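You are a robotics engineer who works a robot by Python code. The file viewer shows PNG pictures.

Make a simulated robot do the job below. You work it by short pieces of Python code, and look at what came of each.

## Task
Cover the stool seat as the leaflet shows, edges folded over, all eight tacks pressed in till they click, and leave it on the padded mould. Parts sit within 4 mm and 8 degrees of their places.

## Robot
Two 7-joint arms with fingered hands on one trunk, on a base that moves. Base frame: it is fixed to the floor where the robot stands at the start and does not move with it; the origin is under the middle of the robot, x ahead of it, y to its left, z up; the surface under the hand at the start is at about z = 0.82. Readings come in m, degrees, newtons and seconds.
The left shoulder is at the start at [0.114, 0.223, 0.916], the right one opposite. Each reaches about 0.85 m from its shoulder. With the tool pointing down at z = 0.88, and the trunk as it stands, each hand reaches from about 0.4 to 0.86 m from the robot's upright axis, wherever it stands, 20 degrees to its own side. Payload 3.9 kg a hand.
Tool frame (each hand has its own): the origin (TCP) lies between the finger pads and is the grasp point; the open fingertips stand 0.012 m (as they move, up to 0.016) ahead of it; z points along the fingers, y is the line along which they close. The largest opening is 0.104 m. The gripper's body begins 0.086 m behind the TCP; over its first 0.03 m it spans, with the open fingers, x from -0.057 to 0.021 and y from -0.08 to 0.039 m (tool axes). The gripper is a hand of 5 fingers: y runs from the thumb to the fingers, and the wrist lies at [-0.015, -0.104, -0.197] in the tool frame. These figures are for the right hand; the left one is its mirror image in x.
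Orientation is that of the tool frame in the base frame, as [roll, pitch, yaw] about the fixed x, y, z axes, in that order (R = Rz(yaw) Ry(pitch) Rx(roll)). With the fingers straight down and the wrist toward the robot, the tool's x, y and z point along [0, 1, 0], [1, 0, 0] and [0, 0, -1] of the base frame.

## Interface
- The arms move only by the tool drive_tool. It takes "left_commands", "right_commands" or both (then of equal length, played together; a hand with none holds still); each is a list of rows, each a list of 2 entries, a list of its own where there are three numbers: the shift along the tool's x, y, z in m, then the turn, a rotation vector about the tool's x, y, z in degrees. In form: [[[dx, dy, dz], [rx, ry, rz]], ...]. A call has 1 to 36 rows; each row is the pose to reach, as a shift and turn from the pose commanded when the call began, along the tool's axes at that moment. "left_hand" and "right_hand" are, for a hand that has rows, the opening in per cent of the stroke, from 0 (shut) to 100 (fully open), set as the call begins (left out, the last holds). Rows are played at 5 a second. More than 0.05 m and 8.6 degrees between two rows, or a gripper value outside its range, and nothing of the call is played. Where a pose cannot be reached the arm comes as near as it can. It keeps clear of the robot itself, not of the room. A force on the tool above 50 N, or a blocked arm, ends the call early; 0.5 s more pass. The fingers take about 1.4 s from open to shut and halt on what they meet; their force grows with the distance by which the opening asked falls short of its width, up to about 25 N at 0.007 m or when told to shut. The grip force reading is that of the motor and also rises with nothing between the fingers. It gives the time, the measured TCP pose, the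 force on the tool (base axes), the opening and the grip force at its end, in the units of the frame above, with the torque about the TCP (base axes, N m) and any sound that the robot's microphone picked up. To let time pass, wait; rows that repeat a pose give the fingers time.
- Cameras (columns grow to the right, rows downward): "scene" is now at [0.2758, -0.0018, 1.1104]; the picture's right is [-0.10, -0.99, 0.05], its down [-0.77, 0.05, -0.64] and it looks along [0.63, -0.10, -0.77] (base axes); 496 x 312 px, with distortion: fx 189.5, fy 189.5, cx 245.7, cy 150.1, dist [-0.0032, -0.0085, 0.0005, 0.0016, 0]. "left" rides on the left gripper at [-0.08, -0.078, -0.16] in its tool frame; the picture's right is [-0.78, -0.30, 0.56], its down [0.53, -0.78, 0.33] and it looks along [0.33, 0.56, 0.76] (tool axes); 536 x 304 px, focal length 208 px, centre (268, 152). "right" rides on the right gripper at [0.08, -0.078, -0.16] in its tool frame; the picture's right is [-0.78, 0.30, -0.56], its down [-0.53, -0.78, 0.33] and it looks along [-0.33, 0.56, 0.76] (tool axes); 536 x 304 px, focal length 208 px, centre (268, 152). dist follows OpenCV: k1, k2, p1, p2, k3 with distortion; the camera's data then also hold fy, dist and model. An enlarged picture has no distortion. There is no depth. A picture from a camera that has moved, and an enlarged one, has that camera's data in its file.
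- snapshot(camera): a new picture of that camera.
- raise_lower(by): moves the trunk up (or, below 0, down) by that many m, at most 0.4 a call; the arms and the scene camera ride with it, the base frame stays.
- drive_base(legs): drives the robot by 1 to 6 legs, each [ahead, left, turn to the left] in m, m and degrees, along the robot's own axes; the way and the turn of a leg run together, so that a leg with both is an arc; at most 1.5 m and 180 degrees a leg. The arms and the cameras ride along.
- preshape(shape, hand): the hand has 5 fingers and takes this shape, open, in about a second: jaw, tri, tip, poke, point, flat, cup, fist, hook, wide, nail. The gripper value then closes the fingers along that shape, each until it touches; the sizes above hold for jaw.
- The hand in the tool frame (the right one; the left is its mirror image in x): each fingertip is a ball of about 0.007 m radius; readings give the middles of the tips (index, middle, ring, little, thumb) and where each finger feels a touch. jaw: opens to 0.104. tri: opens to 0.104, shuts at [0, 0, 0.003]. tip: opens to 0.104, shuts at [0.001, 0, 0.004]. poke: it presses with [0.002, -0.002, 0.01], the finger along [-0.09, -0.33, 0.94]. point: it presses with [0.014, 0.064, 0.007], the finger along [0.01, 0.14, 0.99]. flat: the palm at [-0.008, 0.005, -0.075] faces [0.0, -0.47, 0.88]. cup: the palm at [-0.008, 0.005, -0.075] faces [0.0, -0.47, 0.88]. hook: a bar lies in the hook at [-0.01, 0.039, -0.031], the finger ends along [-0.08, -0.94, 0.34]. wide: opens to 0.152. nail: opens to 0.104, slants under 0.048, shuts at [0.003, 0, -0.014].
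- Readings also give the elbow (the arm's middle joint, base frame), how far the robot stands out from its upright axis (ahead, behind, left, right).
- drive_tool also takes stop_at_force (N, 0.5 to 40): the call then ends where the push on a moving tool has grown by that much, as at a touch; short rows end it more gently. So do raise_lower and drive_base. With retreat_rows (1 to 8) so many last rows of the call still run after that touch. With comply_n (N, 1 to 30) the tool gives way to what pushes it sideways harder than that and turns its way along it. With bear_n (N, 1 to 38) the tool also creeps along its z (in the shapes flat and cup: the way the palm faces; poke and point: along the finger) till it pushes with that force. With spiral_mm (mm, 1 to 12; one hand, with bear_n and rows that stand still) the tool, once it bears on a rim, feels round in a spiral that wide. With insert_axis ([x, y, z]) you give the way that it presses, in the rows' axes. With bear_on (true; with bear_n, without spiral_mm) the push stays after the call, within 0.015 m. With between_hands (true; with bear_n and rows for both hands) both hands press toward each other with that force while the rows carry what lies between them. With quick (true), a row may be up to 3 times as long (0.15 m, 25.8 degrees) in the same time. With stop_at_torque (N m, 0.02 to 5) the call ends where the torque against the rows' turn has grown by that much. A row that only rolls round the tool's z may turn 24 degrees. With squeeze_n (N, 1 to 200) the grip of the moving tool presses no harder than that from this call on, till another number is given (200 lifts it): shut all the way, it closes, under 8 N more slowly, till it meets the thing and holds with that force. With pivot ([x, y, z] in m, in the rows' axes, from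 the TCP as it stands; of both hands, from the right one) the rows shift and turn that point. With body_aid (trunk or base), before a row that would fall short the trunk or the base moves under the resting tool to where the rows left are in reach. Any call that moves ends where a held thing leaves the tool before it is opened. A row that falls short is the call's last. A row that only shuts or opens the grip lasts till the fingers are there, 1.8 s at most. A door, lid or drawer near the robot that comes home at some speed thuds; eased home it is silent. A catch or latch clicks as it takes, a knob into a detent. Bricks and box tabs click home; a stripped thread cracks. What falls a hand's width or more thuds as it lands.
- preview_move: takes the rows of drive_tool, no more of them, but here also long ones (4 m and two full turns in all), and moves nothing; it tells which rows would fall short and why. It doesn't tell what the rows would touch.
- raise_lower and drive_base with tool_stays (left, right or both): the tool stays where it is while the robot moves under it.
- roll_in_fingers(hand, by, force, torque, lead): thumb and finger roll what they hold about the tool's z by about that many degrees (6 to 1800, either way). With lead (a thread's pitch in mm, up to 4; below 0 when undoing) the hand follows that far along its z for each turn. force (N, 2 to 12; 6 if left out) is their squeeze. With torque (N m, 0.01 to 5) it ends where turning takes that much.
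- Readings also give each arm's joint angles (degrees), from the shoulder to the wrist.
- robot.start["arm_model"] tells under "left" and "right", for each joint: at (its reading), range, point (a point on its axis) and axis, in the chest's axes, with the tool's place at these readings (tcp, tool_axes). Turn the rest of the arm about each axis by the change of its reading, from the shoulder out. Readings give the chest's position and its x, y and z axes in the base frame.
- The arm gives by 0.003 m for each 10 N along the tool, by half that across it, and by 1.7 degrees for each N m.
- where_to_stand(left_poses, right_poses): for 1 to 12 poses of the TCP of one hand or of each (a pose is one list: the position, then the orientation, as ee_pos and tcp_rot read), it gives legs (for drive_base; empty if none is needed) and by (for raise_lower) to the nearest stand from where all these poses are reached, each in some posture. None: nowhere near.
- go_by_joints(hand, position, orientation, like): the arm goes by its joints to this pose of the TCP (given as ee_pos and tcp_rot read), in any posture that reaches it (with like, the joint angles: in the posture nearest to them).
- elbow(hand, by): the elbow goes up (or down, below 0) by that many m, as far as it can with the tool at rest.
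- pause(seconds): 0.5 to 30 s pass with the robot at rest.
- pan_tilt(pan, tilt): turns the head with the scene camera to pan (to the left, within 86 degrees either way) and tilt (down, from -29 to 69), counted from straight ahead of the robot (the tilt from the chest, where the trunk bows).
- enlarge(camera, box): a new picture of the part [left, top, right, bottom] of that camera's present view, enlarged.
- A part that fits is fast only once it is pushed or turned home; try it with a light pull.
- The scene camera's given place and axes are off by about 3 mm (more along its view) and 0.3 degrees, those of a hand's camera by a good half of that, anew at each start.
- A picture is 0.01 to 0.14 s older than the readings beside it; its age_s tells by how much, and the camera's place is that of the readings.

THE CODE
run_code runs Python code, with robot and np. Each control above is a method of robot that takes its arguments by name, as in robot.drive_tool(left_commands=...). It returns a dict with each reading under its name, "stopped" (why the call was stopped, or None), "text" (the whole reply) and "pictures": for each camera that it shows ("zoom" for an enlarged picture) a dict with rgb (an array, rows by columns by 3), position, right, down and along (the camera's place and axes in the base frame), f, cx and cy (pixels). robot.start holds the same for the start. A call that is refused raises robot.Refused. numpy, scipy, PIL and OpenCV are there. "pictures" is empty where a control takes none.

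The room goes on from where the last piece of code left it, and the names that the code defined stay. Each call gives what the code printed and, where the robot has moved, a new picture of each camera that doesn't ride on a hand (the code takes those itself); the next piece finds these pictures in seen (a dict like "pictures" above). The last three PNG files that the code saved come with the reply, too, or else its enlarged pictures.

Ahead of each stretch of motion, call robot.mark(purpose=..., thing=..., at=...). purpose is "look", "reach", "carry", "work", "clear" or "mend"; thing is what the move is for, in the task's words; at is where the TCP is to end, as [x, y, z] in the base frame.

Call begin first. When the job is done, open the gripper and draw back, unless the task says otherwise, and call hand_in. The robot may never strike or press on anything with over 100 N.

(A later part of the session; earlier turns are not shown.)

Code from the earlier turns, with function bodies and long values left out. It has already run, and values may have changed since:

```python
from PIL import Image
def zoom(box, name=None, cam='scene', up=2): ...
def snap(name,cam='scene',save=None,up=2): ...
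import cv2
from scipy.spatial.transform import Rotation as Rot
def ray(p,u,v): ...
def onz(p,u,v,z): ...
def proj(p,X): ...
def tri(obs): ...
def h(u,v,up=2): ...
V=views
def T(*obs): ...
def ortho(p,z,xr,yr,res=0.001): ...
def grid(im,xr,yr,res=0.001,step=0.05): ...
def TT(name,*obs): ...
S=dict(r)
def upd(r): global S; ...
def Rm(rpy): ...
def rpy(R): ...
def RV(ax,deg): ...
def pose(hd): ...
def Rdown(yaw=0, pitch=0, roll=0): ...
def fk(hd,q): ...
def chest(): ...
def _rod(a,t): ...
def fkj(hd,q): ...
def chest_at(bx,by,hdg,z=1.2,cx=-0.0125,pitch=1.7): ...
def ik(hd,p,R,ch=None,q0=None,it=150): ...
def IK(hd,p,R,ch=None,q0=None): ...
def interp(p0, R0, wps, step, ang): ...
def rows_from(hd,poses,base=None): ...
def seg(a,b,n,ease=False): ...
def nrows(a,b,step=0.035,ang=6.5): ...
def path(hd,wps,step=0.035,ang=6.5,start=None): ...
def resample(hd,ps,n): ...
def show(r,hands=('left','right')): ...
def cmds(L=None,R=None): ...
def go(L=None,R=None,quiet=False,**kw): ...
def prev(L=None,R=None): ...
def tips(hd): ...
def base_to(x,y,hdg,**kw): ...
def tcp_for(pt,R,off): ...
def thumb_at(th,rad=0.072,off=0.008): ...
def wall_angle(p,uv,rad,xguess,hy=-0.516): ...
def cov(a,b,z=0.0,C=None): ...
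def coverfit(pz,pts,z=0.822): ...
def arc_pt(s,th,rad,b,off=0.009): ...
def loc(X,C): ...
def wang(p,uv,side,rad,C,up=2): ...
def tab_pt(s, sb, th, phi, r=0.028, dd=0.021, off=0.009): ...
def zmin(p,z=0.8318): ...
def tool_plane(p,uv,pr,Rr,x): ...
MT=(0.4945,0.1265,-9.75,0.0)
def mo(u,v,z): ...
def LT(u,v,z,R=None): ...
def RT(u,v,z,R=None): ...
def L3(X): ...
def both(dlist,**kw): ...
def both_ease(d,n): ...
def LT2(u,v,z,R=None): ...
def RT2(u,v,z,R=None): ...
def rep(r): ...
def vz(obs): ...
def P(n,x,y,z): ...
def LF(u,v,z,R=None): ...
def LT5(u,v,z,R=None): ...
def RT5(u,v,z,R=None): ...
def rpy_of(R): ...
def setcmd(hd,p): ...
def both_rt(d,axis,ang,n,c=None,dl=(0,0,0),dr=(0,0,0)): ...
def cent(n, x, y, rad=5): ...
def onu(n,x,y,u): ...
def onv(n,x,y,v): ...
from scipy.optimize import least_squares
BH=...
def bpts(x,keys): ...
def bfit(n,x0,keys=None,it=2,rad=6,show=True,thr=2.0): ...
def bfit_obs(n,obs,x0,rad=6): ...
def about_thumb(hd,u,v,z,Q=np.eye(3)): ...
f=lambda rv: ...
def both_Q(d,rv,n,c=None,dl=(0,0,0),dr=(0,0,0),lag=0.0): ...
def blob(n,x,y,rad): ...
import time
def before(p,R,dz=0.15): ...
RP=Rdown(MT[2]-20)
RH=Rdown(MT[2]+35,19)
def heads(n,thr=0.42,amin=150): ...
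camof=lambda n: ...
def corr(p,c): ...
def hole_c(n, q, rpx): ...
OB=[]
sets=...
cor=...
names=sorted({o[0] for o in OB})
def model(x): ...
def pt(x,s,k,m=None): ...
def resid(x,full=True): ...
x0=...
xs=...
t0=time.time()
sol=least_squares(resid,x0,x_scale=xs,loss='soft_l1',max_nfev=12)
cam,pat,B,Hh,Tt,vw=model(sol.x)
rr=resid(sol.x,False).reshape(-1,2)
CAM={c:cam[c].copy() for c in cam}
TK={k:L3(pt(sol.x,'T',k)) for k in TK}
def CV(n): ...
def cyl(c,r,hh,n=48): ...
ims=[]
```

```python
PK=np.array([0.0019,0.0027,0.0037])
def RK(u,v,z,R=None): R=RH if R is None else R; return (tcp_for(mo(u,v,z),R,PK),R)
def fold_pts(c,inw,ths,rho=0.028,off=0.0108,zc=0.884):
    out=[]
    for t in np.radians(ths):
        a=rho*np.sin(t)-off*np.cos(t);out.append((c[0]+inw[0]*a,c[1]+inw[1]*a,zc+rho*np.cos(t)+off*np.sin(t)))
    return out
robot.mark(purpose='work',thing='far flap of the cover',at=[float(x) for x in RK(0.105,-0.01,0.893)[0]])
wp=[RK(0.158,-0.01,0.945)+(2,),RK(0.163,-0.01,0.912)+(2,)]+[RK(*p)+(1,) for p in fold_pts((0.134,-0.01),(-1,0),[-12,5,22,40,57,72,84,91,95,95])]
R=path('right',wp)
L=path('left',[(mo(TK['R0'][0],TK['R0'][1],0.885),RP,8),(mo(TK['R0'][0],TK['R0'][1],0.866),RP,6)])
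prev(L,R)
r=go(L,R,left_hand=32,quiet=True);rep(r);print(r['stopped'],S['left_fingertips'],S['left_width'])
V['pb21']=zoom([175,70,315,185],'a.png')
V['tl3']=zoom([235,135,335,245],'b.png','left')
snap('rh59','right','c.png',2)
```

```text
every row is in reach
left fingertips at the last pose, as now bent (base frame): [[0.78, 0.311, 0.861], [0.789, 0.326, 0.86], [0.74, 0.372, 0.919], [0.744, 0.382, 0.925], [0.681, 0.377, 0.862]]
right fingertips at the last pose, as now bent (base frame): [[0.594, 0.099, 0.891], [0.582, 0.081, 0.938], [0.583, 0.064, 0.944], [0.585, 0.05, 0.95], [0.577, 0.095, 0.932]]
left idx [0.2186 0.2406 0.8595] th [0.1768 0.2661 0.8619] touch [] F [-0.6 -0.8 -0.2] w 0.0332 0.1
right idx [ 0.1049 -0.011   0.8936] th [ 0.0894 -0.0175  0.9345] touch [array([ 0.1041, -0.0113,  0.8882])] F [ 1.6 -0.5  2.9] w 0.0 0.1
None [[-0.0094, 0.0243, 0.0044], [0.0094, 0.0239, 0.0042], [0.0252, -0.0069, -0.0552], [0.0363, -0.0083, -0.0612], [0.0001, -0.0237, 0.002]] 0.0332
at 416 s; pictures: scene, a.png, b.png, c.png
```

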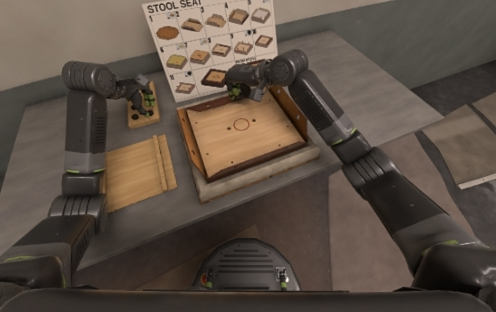

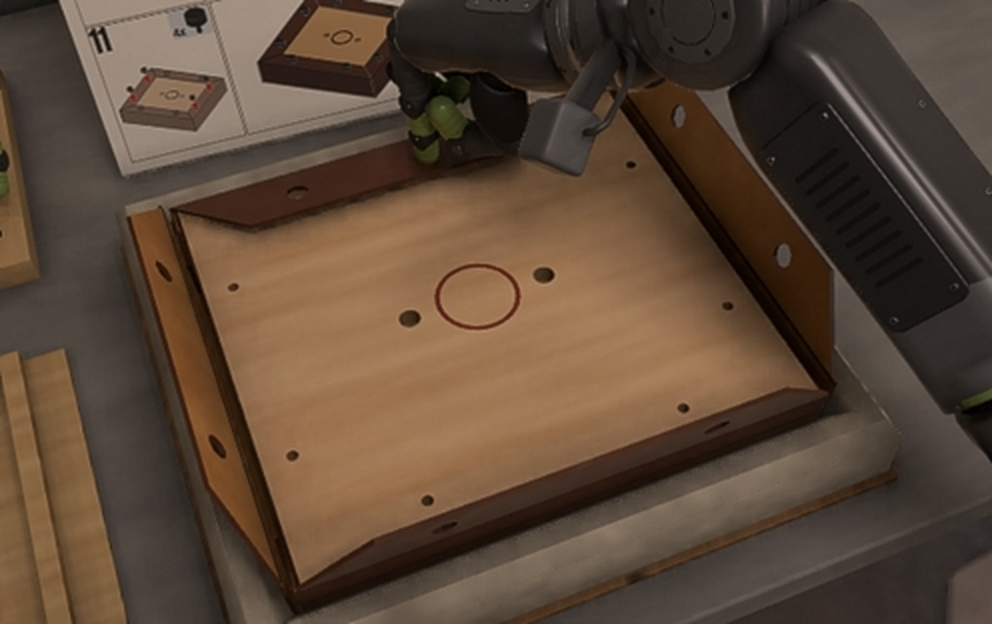

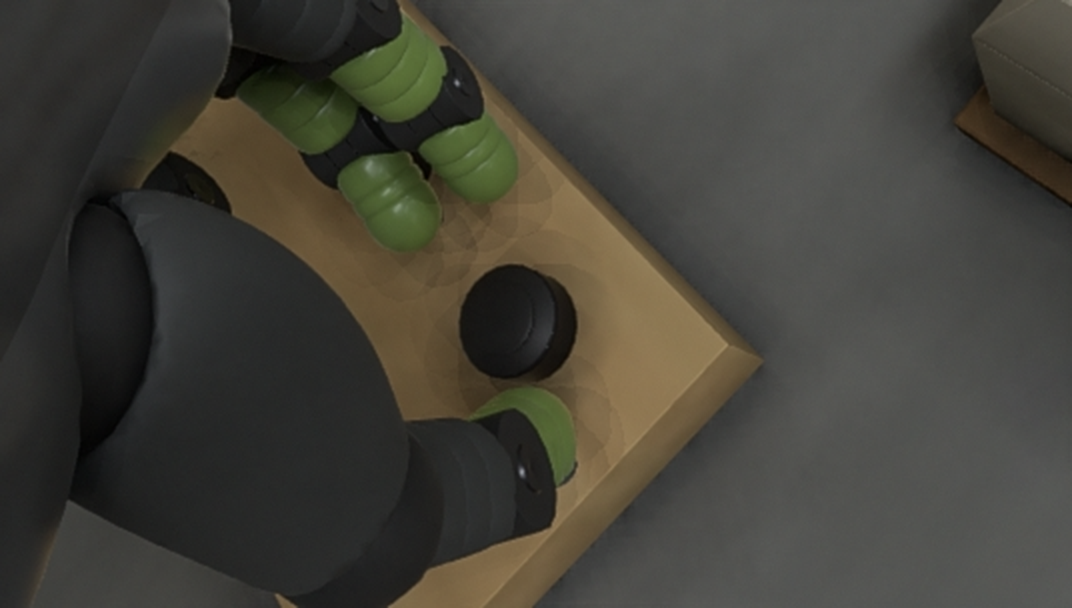

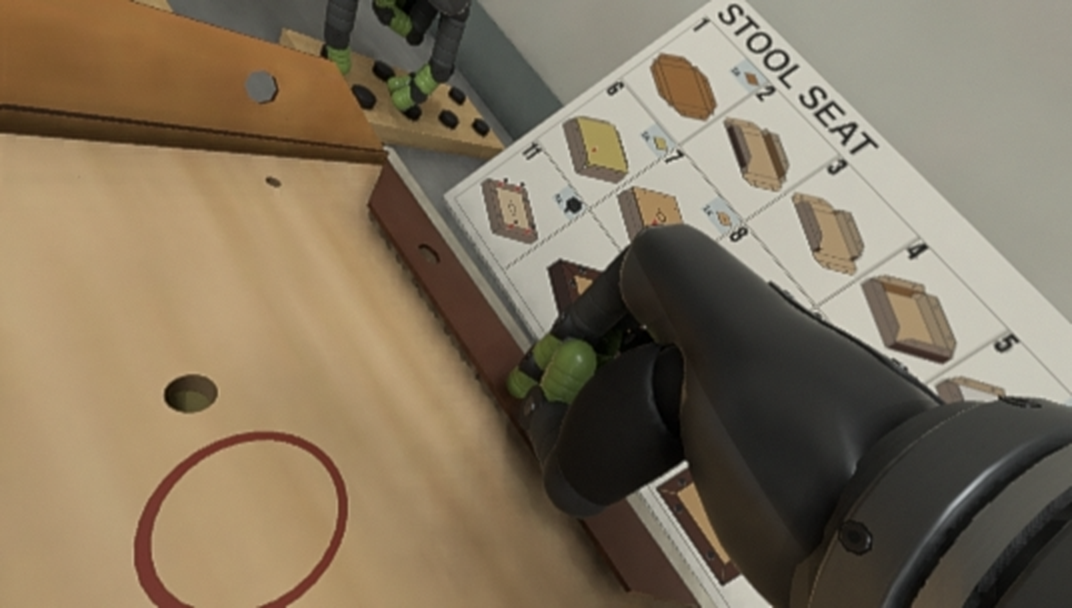

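```python
import inspect
print(PK, TK)
snap('s_a','scene','s_a.png',2)
zoom([175,70,315,185],'z_a.png','scene')
snap('l_a','left','l_a.png',2)
```

```text
[0.0019 0.0027 0.0037] {'R0': array([0.1999, 0.2569, 0.8423]), 'R1': array([0.2496, 0.2554, 0.8423]), 'R2': array([0.2994, 0.254 , 0.8423]), 'R3': array([0.3492, 0.2526, 0.8423]), 'L0': array([0.2013, 0.3067, 0.8423]), 'L1': array([0.2511, 0.3053, 0.8423]), 'L2': array([0.3009, 0.3038, 0.8423]), 'L3': array([0.3506, 0.3024, 0.8423])}
at 416 s; pictures: s_a.png, z_a.png, l_a.png
```

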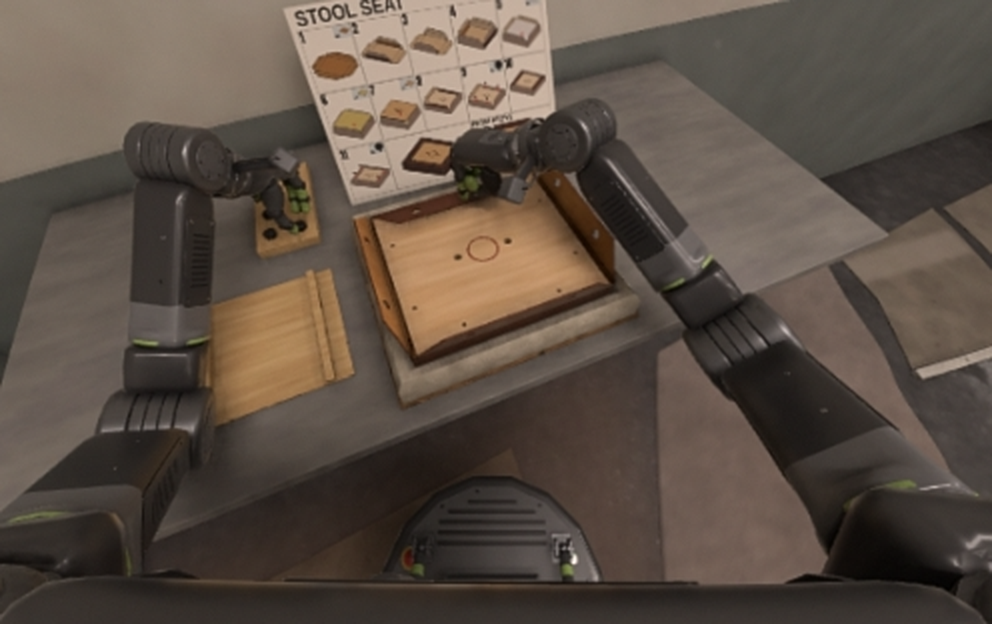

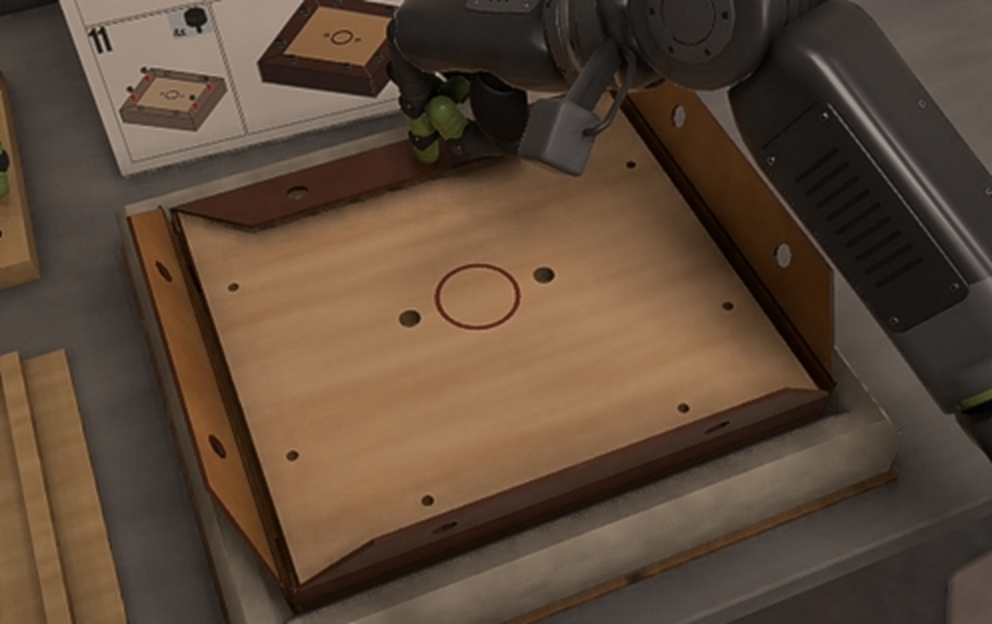

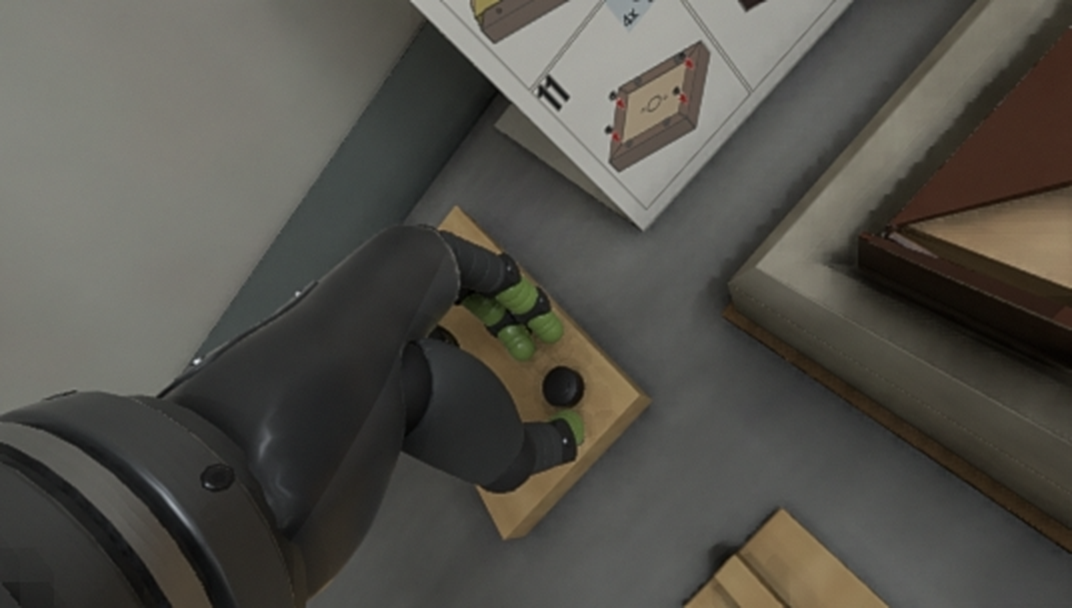

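```python
zoom([195,20,280,75],'z_b.png','scene')
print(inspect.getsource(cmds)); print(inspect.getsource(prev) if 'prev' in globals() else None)
for hd in ('left','right'):
    p,R_=pose(hd); print(hd, np.round(L3(p),4), S[hd+'_tcp_rot'])
print({k:v for k,v in S.items() if k!='text'})
```

```text
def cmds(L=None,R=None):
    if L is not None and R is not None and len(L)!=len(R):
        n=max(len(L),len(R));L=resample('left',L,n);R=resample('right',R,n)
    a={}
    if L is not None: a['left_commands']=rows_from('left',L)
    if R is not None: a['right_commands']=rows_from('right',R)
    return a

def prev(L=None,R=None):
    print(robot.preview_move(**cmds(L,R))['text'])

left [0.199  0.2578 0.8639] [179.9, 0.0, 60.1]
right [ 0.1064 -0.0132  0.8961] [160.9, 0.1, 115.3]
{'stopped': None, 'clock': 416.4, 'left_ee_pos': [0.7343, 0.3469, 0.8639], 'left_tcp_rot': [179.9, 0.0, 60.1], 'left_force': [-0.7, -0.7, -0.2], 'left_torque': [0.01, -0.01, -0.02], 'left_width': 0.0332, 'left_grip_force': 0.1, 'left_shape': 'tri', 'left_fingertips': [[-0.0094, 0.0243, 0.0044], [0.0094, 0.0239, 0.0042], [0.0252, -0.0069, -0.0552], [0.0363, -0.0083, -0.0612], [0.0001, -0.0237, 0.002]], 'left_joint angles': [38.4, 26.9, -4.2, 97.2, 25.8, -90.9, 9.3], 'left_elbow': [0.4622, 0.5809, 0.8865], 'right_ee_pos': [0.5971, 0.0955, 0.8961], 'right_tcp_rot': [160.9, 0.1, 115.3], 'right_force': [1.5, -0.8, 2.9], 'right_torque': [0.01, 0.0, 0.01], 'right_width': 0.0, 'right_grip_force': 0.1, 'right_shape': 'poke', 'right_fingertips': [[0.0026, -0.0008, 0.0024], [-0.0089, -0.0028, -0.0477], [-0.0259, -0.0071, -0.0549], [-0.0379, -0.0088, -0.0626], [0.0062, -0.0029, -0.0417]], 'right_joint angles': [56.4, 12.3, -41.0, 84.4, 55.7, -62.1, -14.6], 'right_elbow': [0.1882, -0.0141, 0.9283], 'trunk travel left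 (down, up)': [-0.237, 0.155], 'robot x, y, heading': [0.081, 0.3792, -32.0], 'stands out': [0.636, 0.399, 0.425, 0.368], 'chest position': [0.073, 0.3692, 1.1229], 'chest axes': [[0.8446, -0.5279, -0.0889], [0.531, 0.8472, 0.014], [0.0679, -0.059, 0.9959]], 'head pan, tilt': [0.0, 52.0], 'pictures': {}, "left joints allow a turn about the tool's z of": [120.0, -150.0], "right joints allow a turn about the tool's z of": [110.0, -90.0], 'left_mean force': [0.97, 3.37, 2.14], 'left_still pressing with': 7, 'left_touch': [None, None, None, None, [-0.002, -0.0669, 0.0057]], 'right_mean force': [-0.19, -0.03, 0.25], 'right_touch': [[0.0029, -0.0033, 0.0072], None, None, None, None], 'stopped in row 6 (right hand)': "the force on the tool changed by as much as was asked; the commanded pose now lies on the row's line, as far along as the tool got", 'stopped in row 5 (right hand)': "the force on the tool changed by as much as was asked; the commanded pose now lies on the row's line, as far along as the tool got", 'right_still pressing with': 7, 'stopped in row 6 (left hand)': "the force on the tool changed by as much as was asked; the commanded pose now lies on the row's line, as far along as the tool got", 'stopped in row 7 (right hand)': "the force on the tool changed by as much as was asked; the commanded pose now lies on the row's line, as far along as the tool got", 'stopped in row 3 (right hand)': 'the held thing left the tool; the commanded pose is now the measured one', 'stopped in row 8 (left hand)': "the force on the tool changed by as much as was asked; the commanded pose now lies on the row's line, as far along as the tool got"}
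at 416 s; pictures: z_b.png
```

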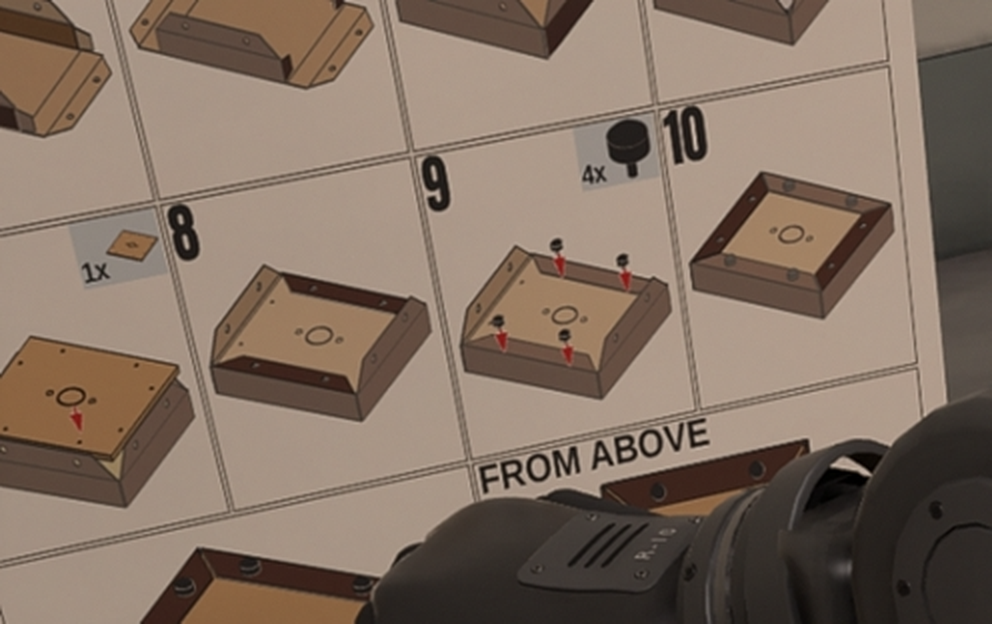

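```python
RH2=Rdown(MT[2]+50,19)
vN=-0.040
off_far=fold_pts((0.135,-0.011),(-1,0),[68,48,30])
w=[(*RK(*q),1) for q in off_far]
w+=[(*RK(0.128,-0.012,0.940),1),(*RK(0.09,-0.016,0.955),1)]
w+=[(*RK(-0.135,vN,0.955,RH2),6),(*RK(-0.160,vN,0.940,RH2),1),(*RK(-0.162,vN,0.922,RH2),1),(*RK(-0.158,vN,0.911,RH2),1)]
fn_=fold_pts((-0.1315,vN),(1,0),[-12,5,22,38,54,68])
w+=[(*RK(*q,RH2),1) for q in fn_]
print(np.round(fn_,4))
Rp=path('right',w)
print(len(Rp)); prev(R=Rp)
zoom([205,85,235,105],'z_c.png','scene')
```

```text
[[-0.1479 -0.04    0.9091]
 [-0.1398 -0.04    0.9128]
 [-0.131  -0.04    0.914 ]
 [-0.1228 -0.04    0.9127]
 [-0.1152 -0.04    0.9092]
 [-0.1096 -0.04    0.9045]]
20
every row is in reach
right fingertips at the last pose, as now bent (base frame): [[0.373, 0.105, 0.904], [0.368, 0.085, 0.949], [0.373, 0.068, 0.956], [0.378, 0.056, 0.962], [0.359, 0.097, 0.944]]
at 416 s; pictures: scene, z_c.png
```

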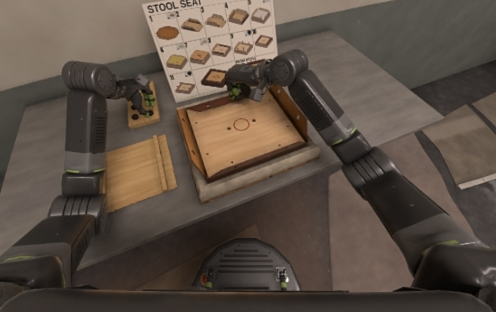

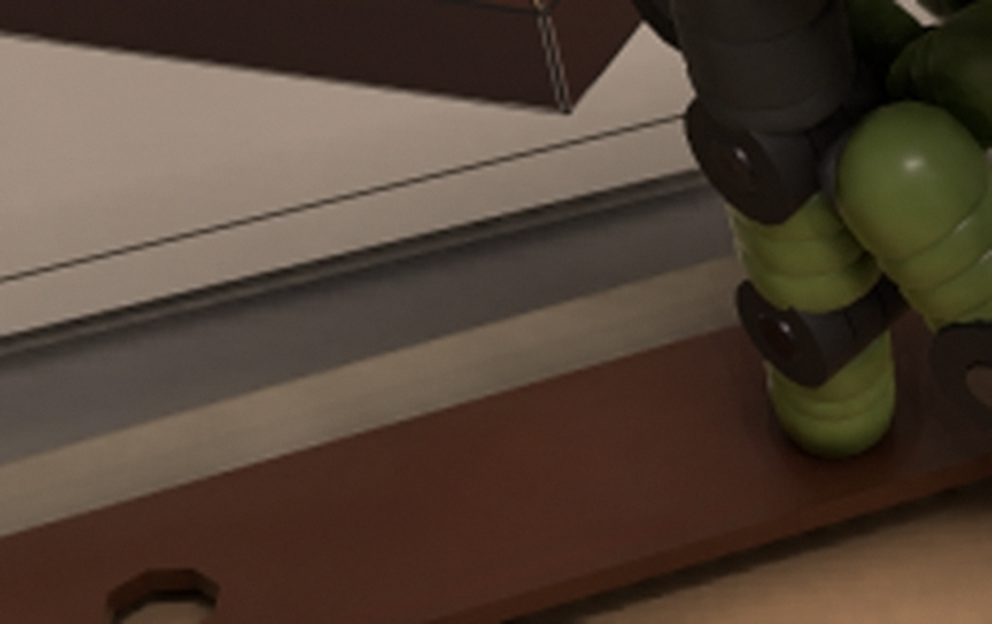

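```python
V['fl0']=zoom([200,100,240,125],'z_c.png','scene')
c=CV('fl0') if False else V['fl0']
print(CAM); print(BH)
```

```text
{'l': array([ 0.0004,  0.0008, -0.0014, -0.0937,  0.0554,  0.0323]), 'r': array([ 0.0002,  0.0009,  0.0007, -0.1158, -0.0064,  0.0287]), 's': array([-0.0001,  0.0006,  0.0011, -0.2528,  0.0114, -0.0097])}
{'NL': (-0.109, 0.0697), 'NR': (-0.109, -0.0697), 'FL': (0.109, 0.0697), 'FR': (0.109, -0.0697), 'LN': (-0.0597, 0.1237), 'LF': (0.0597, 0.1237), 'RN': (-0.0597, -0.1237), 'RF': (0.0597, -0.1237), 'VL': (0, 0.04), 'VR': (0, -0.04)}
at 416 s; pictures: z_c.png
```

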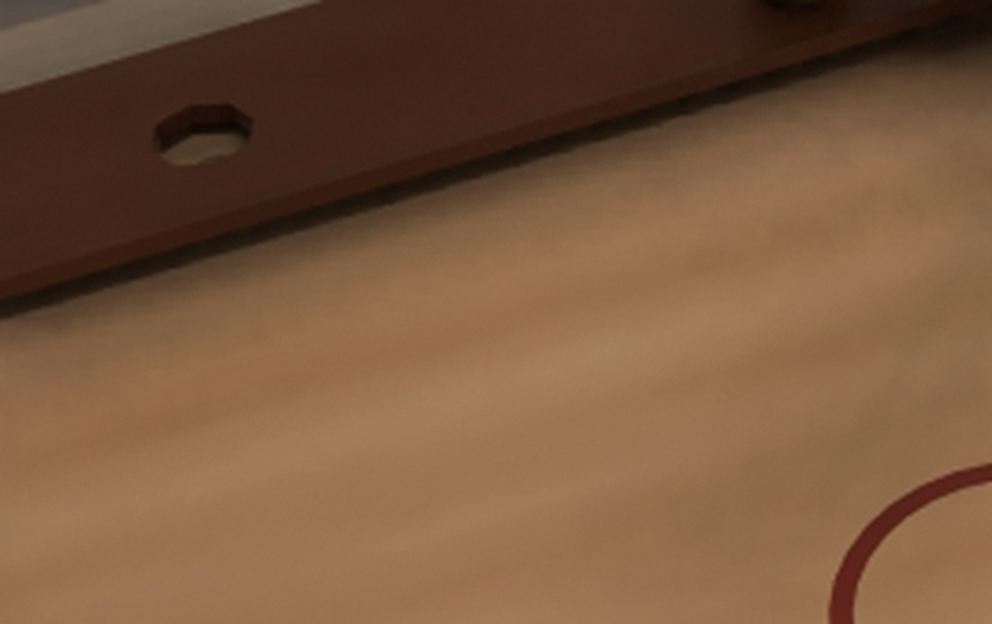

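```python
def PC(n,x,y,z): return np.round(L3(onz(CV(n),*h(x,y),z)),4)
for z in (0.885,0.887,0.889): print(z,PC('fl0',203,134,z), PC('fl0',153,140,z), PC('fl0',253,128,z))
print('board hole far edge',PC('fl0',213,155,0.881))
print('flap edge', PC('fl0',100,250,0.887), PC('fl0',700,72,0.887))
```

```text
0.885 [0.1106 0.0679 0.885 ] [0.1121 0.0742 0.885 ] [0.109  0.0616 0.885 ]
0.887 [0.1084 0.0682 0.887 ] [0.1099 0.0744 0.887 ] [0.1069 0.0619 0.887 ]
0.889 [0.1063 0.0684 0.889 ] [0.1078 0.0747 0.889 ] [0.1048 0.0622 0.889 ]
board hole far edge [0.1106 0.0673 0.881 ]
flap edge [0.0937 0.086  0.887 ] [0.0938 0.0053 0.887 ]
at 416 s; pictures: none, as the robot has not moved
```

```python
robot.mark(purpose="reach",thing="near flap of the cover",at=list(np.round(RK(-0.158,vN,0.911,RH2)[0],4)))
r=go(R=Rp[:14],quiet=True); print(r['stopped']); rep(r)
setcmd('right',Rp[13])
zoom([175,70,315,185],'z_a.png','scene')
```

```text
None
left idx [0.2185 0.2409 0.8596] th [0.1767 0.2664 0.862 ] touch [] F [-1.2 -0.3  0.1] w 0.0332 0.1
right idx [-0.1612 -0.0414  0.9113] th [-0.1757 -0.0526  0.9524] touch [] F [-0.1  0.3  0.1] w 0.0 0.0
at 420 s; pictures: scene, z_a.png
```

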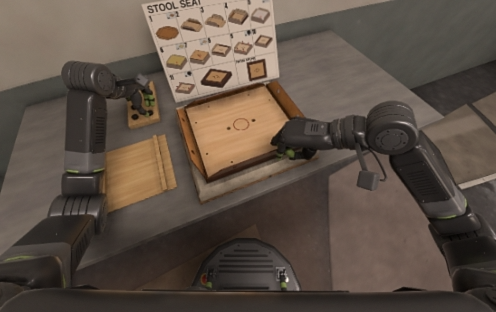

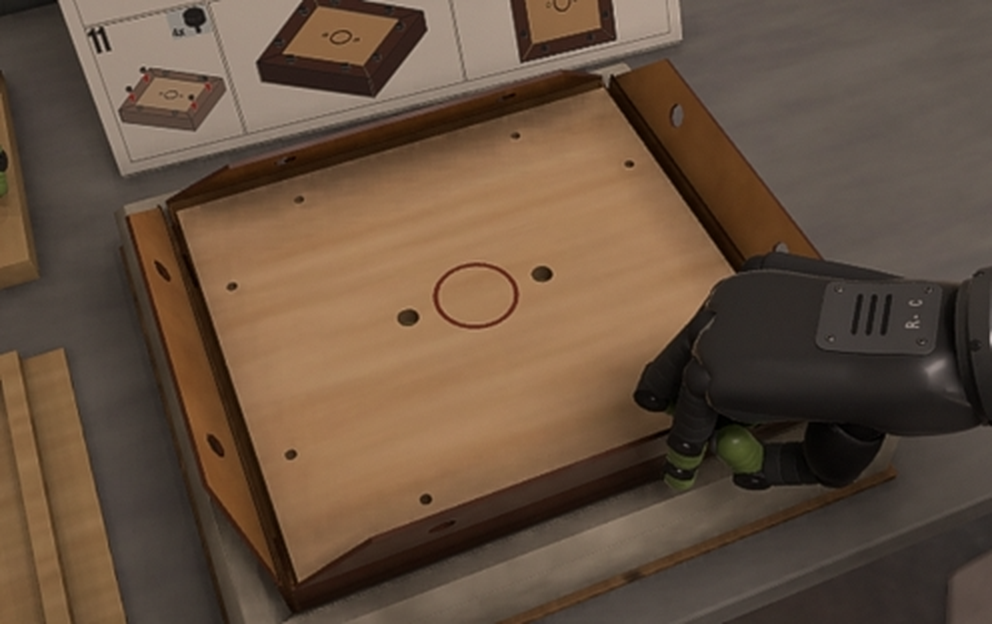

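```python
V['hb1']=zoom([175,70,315,185],None,'scene')
V['hNL']=zoom([220,150,260,175],None,'scene')
V['hFL']=zoom([200,95,240,120],None,'scene')
V['hFR']=zoom([245,80,285,105],None,'scene')
robot.mark(purpose="work",thing="near flap of the cover",at=list(np.round(RK(-0.1035,vN,0.894,RH2)[0],4)))
Rq=Rp[14:]
r=go(R=Rq,quiet=True); print(r['stopped']); rep(r)
setcmd('right',Rq[-1])
Rq2=path('right',[(*RK(*fold_pts((-0.1315,vN),(1,0),[78])[0],RH2),1),(*RK(-0.1032,vN,0.8945,RH2),1),(*RK(-0.1030,vN,0.8915,RH2),1),(*RK(-0.1030,vN,0.8885,RH2),1)])
r=go(R=Rq2,quiet=True,stop_at_force=3); print(r['stopped']); rep(r)
zoom([175,70,315,185],'z_a.png','scene')
V['fn0']=zoom([220,150,260,175],'z_c.png','scene')
```

```text
None
left idx [0.2173 0.2408 0.8598] th [0.1755 0.2663 0.8622] touch [] F [ 0.  -0.2 -0.3] w 0.0332 0.0
right idx [-0.1156 -0.0425  0.9053] th [-0.1292 -0.0528  0.9469] touch [array([-0.1096, -0.0439,  0.8998])] F [-3.3  0.   4.2] w 0.0 0.1
None
left idx [0.2177 0.2409 0.8598] th [0.1759 0.2663 0.8622] touch [] F [-0.3  0.9 -0.1] w 0.0332 0.1
right idx [-0.1068 -0.0391  0.8899] th [-0.1222 -0.0521  0.9316] touch [array([-0.1038, -0.0352,  0.8839])] F [-1.2 -0.6  3.6] w 0.0 0.0
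at 423 s; pictures: scene, z_a.png, z_c.png
```

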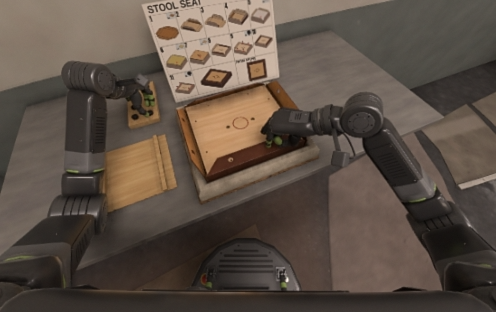

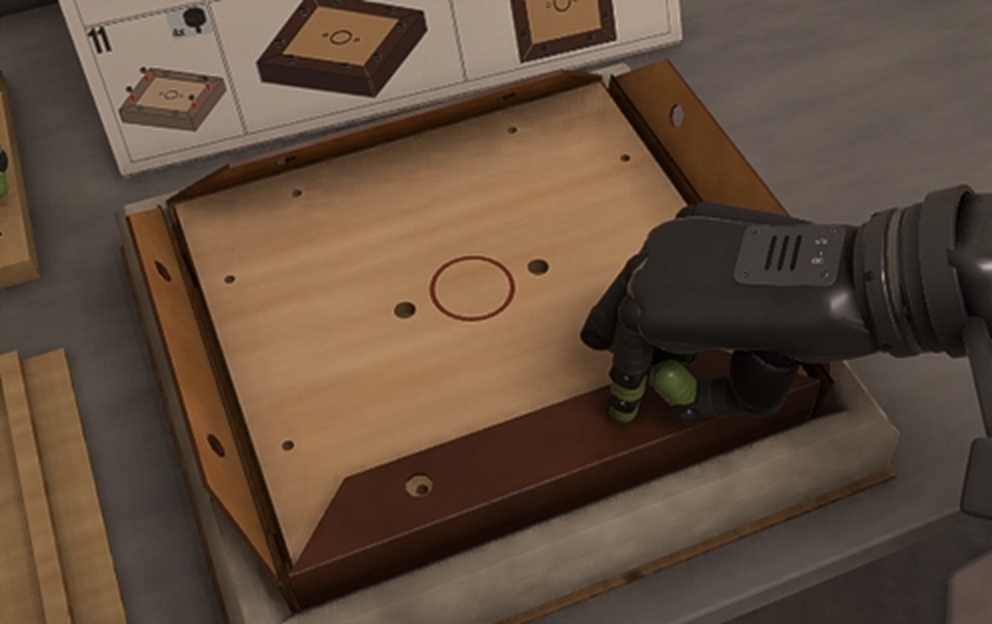

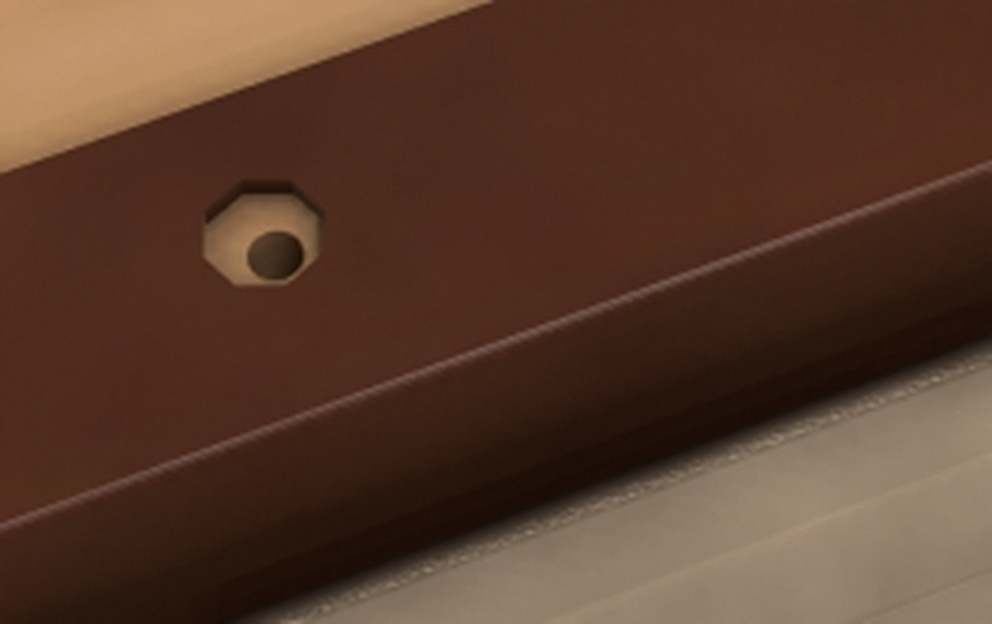

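```python
V['hb2']=zoom([175,70,315,185],None,'scene')
for n,pts in (('hb1',dict(FL=(299,199),FR=(515,135),LF=(232,286),LN=(291,454),NL=(426,498),RF=(629,163),VL=(408,317),VR=(542,274))),('hb2',dict(FL=(297,193),FR=(513,130),LF=(229,279),LN=(288,445),NL=(422,490),RF=(625,158),VL=(404,310),VR=(538,267)))):
    print(n,{k:tuple(np.round(PC(n,*p,0.881)[:2]-np.array(BH[k]),4)) for k,p in pts.items()})
print(PC('fn0',275,255,0.881),PC('fn0',264,233,0.885),PC('fn0',264,233,0.887))
```

```text
hb1 {'FL': (np.float64(-0.0005), np.float64(-0.0019)), 'FR': (np.float64(-0.0001), np.float64(-0.0023)), 'LF': (np.float64(-0.0021), np.float64(-0.002)), 'LN': (np.float64(-0.0027), np.float64(-0.0019)), 'NL': (np.float64(-0.0035), np.float64(-0.0017)), 'RF': (np.float64(-0.0012), np.float64(-0.0023)), 'VL': (np.float64(-0.0022), np.float64(-0.0018)), 'VR': (np.float64(-0.0025), np.float64(-0.0017))}
hb2 {'FL': (np.float64(0.0047), np.float64(-0.0021)), 'FR': (np.float64(0.0046), np.float64(-0.0029)), 'LF': (np.float64(0.0035), np.float64(-0.0016)), 'LN': (np.float64(0.0029), np.float64(-0.0019)), 'NL': (np.float64(0.0014), np.float64(-0.0013)), 'RF': (np.float64(0.0036), np.float64(-0.002)), 'VL': (np.float64(0.0032), np.float64(-0.0014)), 'VR': (np.float64(0.0031), np.float64(-0.0016))}
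[-0.1072  0.0681  0.881 ] [-0.1065  0.0688  0.885 ] [-0.1076  0.069   0.887 ]
at 423 s; pictures: 675_zoom.png
```

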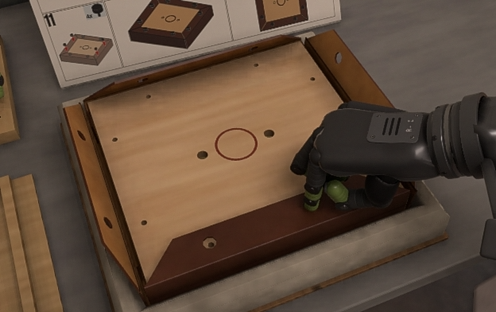

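```python
V['tl4']=zoom([235,135,335,245],'z_c.png','left')
p,R_=pose('left');print(np.round(L3(p),4))
c=CV('tl4')
print('tack proj',proj(c,mo(*TK['R0'][:2],0.846))*2)
print('tips proj',proj(c,tips('left')[[0,1,4]])*2)
```

```text
[0.1982 0.2581 0.8642]
tack proj [[509.761  315.1075]]
tips proj [[469.0581 168.5339]
 [389.5721 221.9025]
 [507.396  442.0424]]
at 423 s; pictures: z_c.png
```

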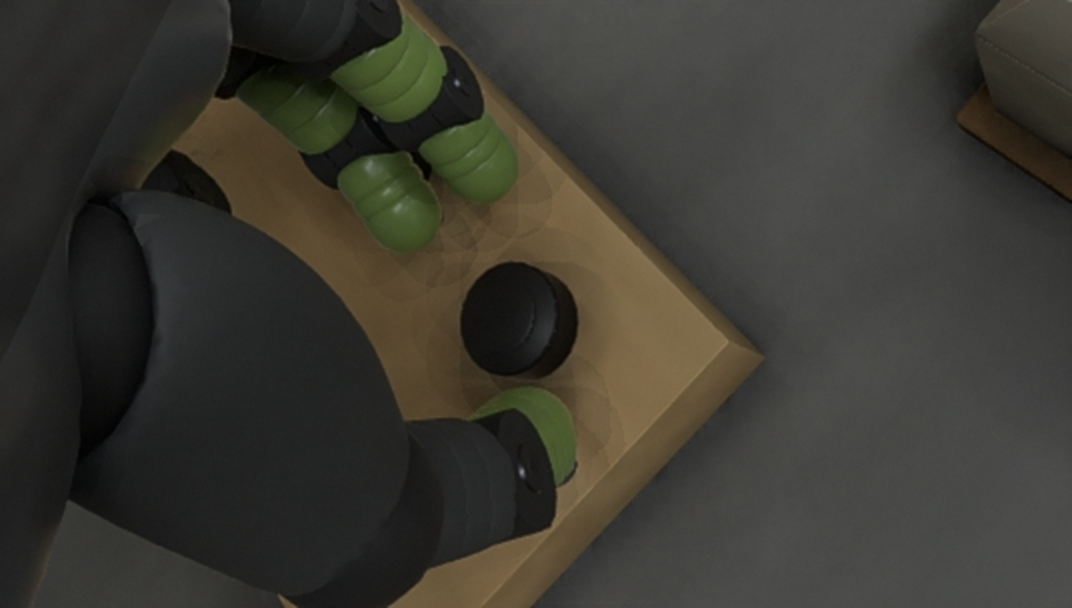

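```python
RP=Rdown(MT[2]-20,3)
print((RP@np.array(S['left_fingertips']).T).T[[0,1,4]])
def LT(u,v,z,R=None,off=(0,0,0.003)): 
    R=RP if R is None else R; return (tcp_for(mo(u,v,z),R,off),R)
u0,v0=TK['R0'][:2]
robot.mark(purpose="reach",thing="first tack",at=list(np.round(LT(u0,v0,0.846)[0],4)))
Lp=path('left',[(*LT(u0,v0,0.855),1),(*LT(u0,v0,0.850),1),(*LT(u0,v0,0.847),1),(*LT(u0,v0,0.8445),1),(*LT(u0,v0,0.8425),1)])
r=go(L=Lp,quiet=True,stop_at_force=3); print(r['stopped']); rep(r)
print(np.round([L3(t) for t in tips('left')[[0,1,4]]],4))
V['tl5']=zoom([235,135,335,245],'z_c.png','left')
V['s5']=zoom([120,95,160,125],'z_a.png','scene')
```

```text
[[ 0.0166 -0.0203 -0.0031]
 [ 0.0256 -0.0038 -0.0029]
 [-0.0204  0.0118 -0.0032]]
stopped in row 5 (left hand): the force on the tool changed by as much as was asked; the commanded pose now lies on the row's line, as far along as the tool got
left idx [0.2227 0.2426 0.8499] th [0.1807 0.2679 0.8494] touch [] F [ 0.6 -0.6 -0.5] w 0.0336 0.1
right idx [-0.1085 -0.0412  0.8925] th [-0.1215 -0.0512  0.9333] touch [array([-0.1069, -0.0353,  0.885 ])] F [0.9 1.  2.9] w 0.0 0.0
[[0.2227 0.2426 0.8499]
 [0.2287 0.2605 0.8501]
 [0.1807 0.2679 0.8494]]
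at 425 s; hardest press of base, trunk or arm so far: 42 N; pictures: scene, z_c.png, z_a.png
```

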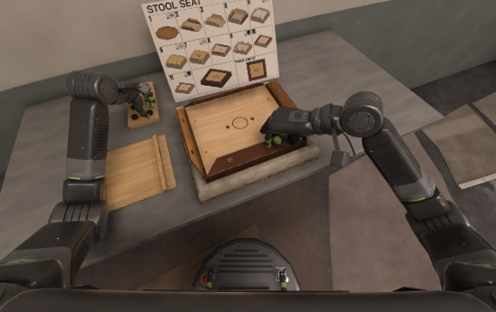

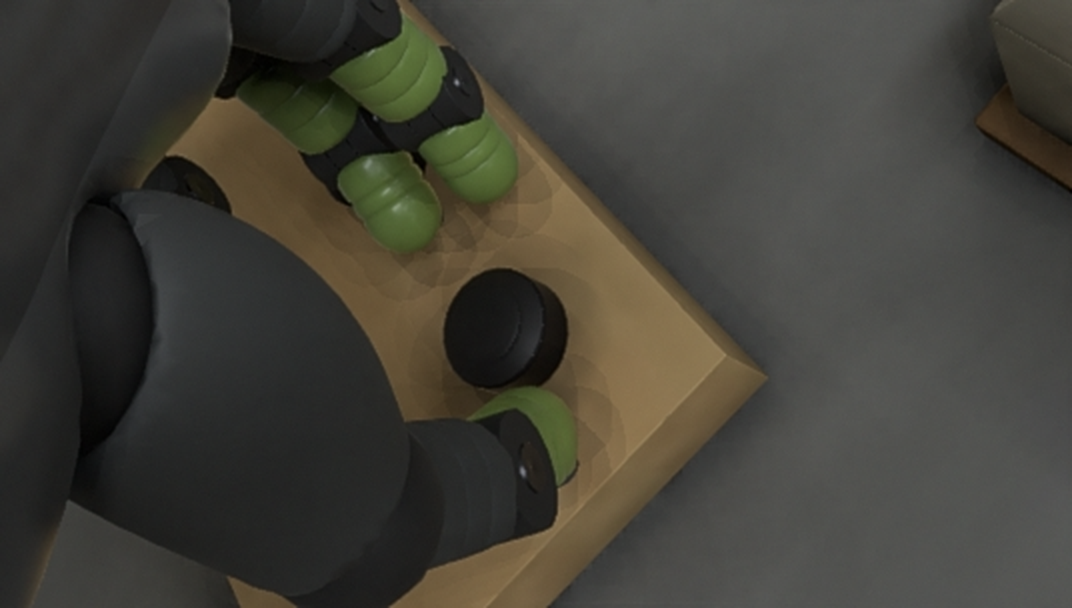

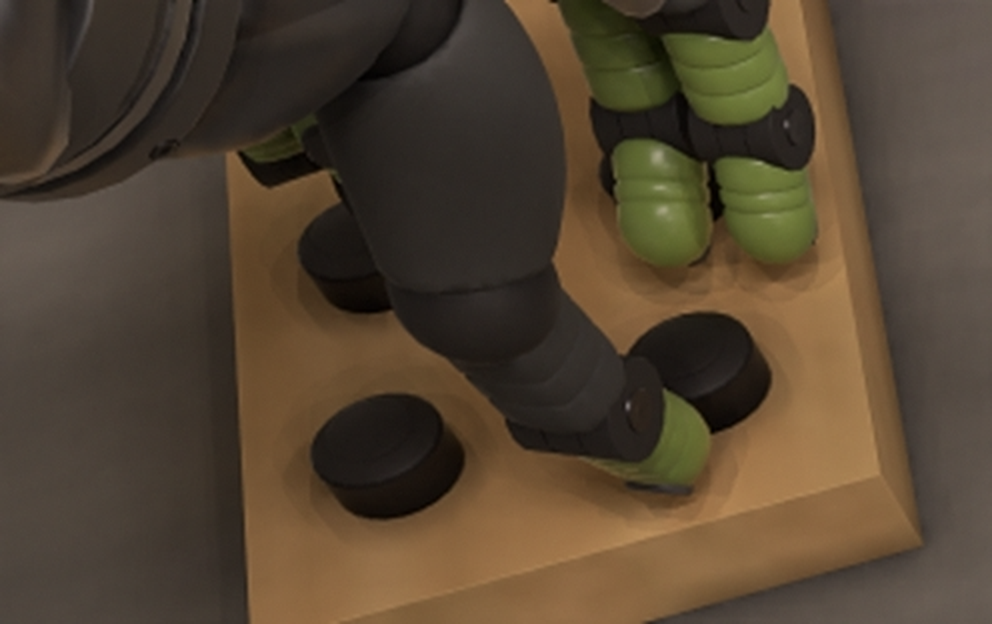

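```python
print(r['text'])
print('elbow',np.round(L3(S['left_elbow']),4))
snap('s6','scene','s_a.png',2)
zoom([30,120,190,240],'z_a.png','scene')
zoom([0,150,268,304],'z_c.png','left')
```

```text
clock: 425.3
left_ee_pos: [0.7384, 0.3482, 0.8528]
left_tcp_rot: [176.5, -0.2, 60.4]
left_force: [0.5, -0.7, -0.5]
left_torque: [-0.02, 0.0, -0.02]
left_width: 0.0336
left_grip_force: 0.1
left_shape: tri
left_fingertips: [[-0.0094, 0.0243, 0.0044], [0.0094, 0.0239, 0.0042], [0.0249, -0.0083, -0.0555], [0.0363, -0.0083, -0.0612], [0.0001, -0.0237, 0.002]]
left_joint angles: [35.3, 27.0, -3.4, 97.9, 24.8, -85.4, 9.0]
left_elbow: [0.4503, 0.5867, 0.8731]
right_ee_pos: [0.3827, 0.1027, 0.8949]
right_tcp_rot: [160.5, -0.3, 129.8]
right_force: [1.1, 0.8, 2.9]
right_torque: [0.04, 0.0, 0.0]
right_width: 0.0
right_grip_force: 0.0
right_shape: poke
right_fingertips: [[0.0025, -0.0014, 0.0021], [-0.0089, -0.0028, -0.0477], [-0.0259, -0.0071, -0.0549], [-0.0379, -0.0088, -0.0626], [0.0062, -0.0029, -0.0417]]
right_touch: [[0.0051, 0.0013, 0.011], -, -, -, -]
right_joint angles: [35.1, 36.6, -28.6, 123.1, 74.4, -70.0, -19.3]
right_elbow: [0.0227, -0.067, 0.894]
left joints allow a turn about the tool's z of: [130.0, -160.0]
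the left forearm leant on something, up to 42 N
trunk travel left (down, up): [-0.237, 0.155]
robot x, y, heading: [0.0807, 0.3791, -32.0]
stands out: [0.632, 0.4, 0.424, 0.501]
chest position: [0.0709, 0.3668, 1.1224]
chest axes: [[0.8449, -0.5275, -0.0888], [0.5308, 0.8474, 0.0162], [0.0667, -0.0608, 0.9959]]
head pan, tilt: [0.0, 52.0]
hardest press of base, trunk or arm so far: 42 N
stopped in row 5 (left hand): the force on the tool changed by as much as was asked; the commanded pose now lies on the row's line, as far along as the tool got
elbow [-0.1215  0.4461  0.8731]
at 425 s; hardest press of base, trunk or arm so far: 42 N; pictures: s_a.png, z_a.png, z_c.png
```

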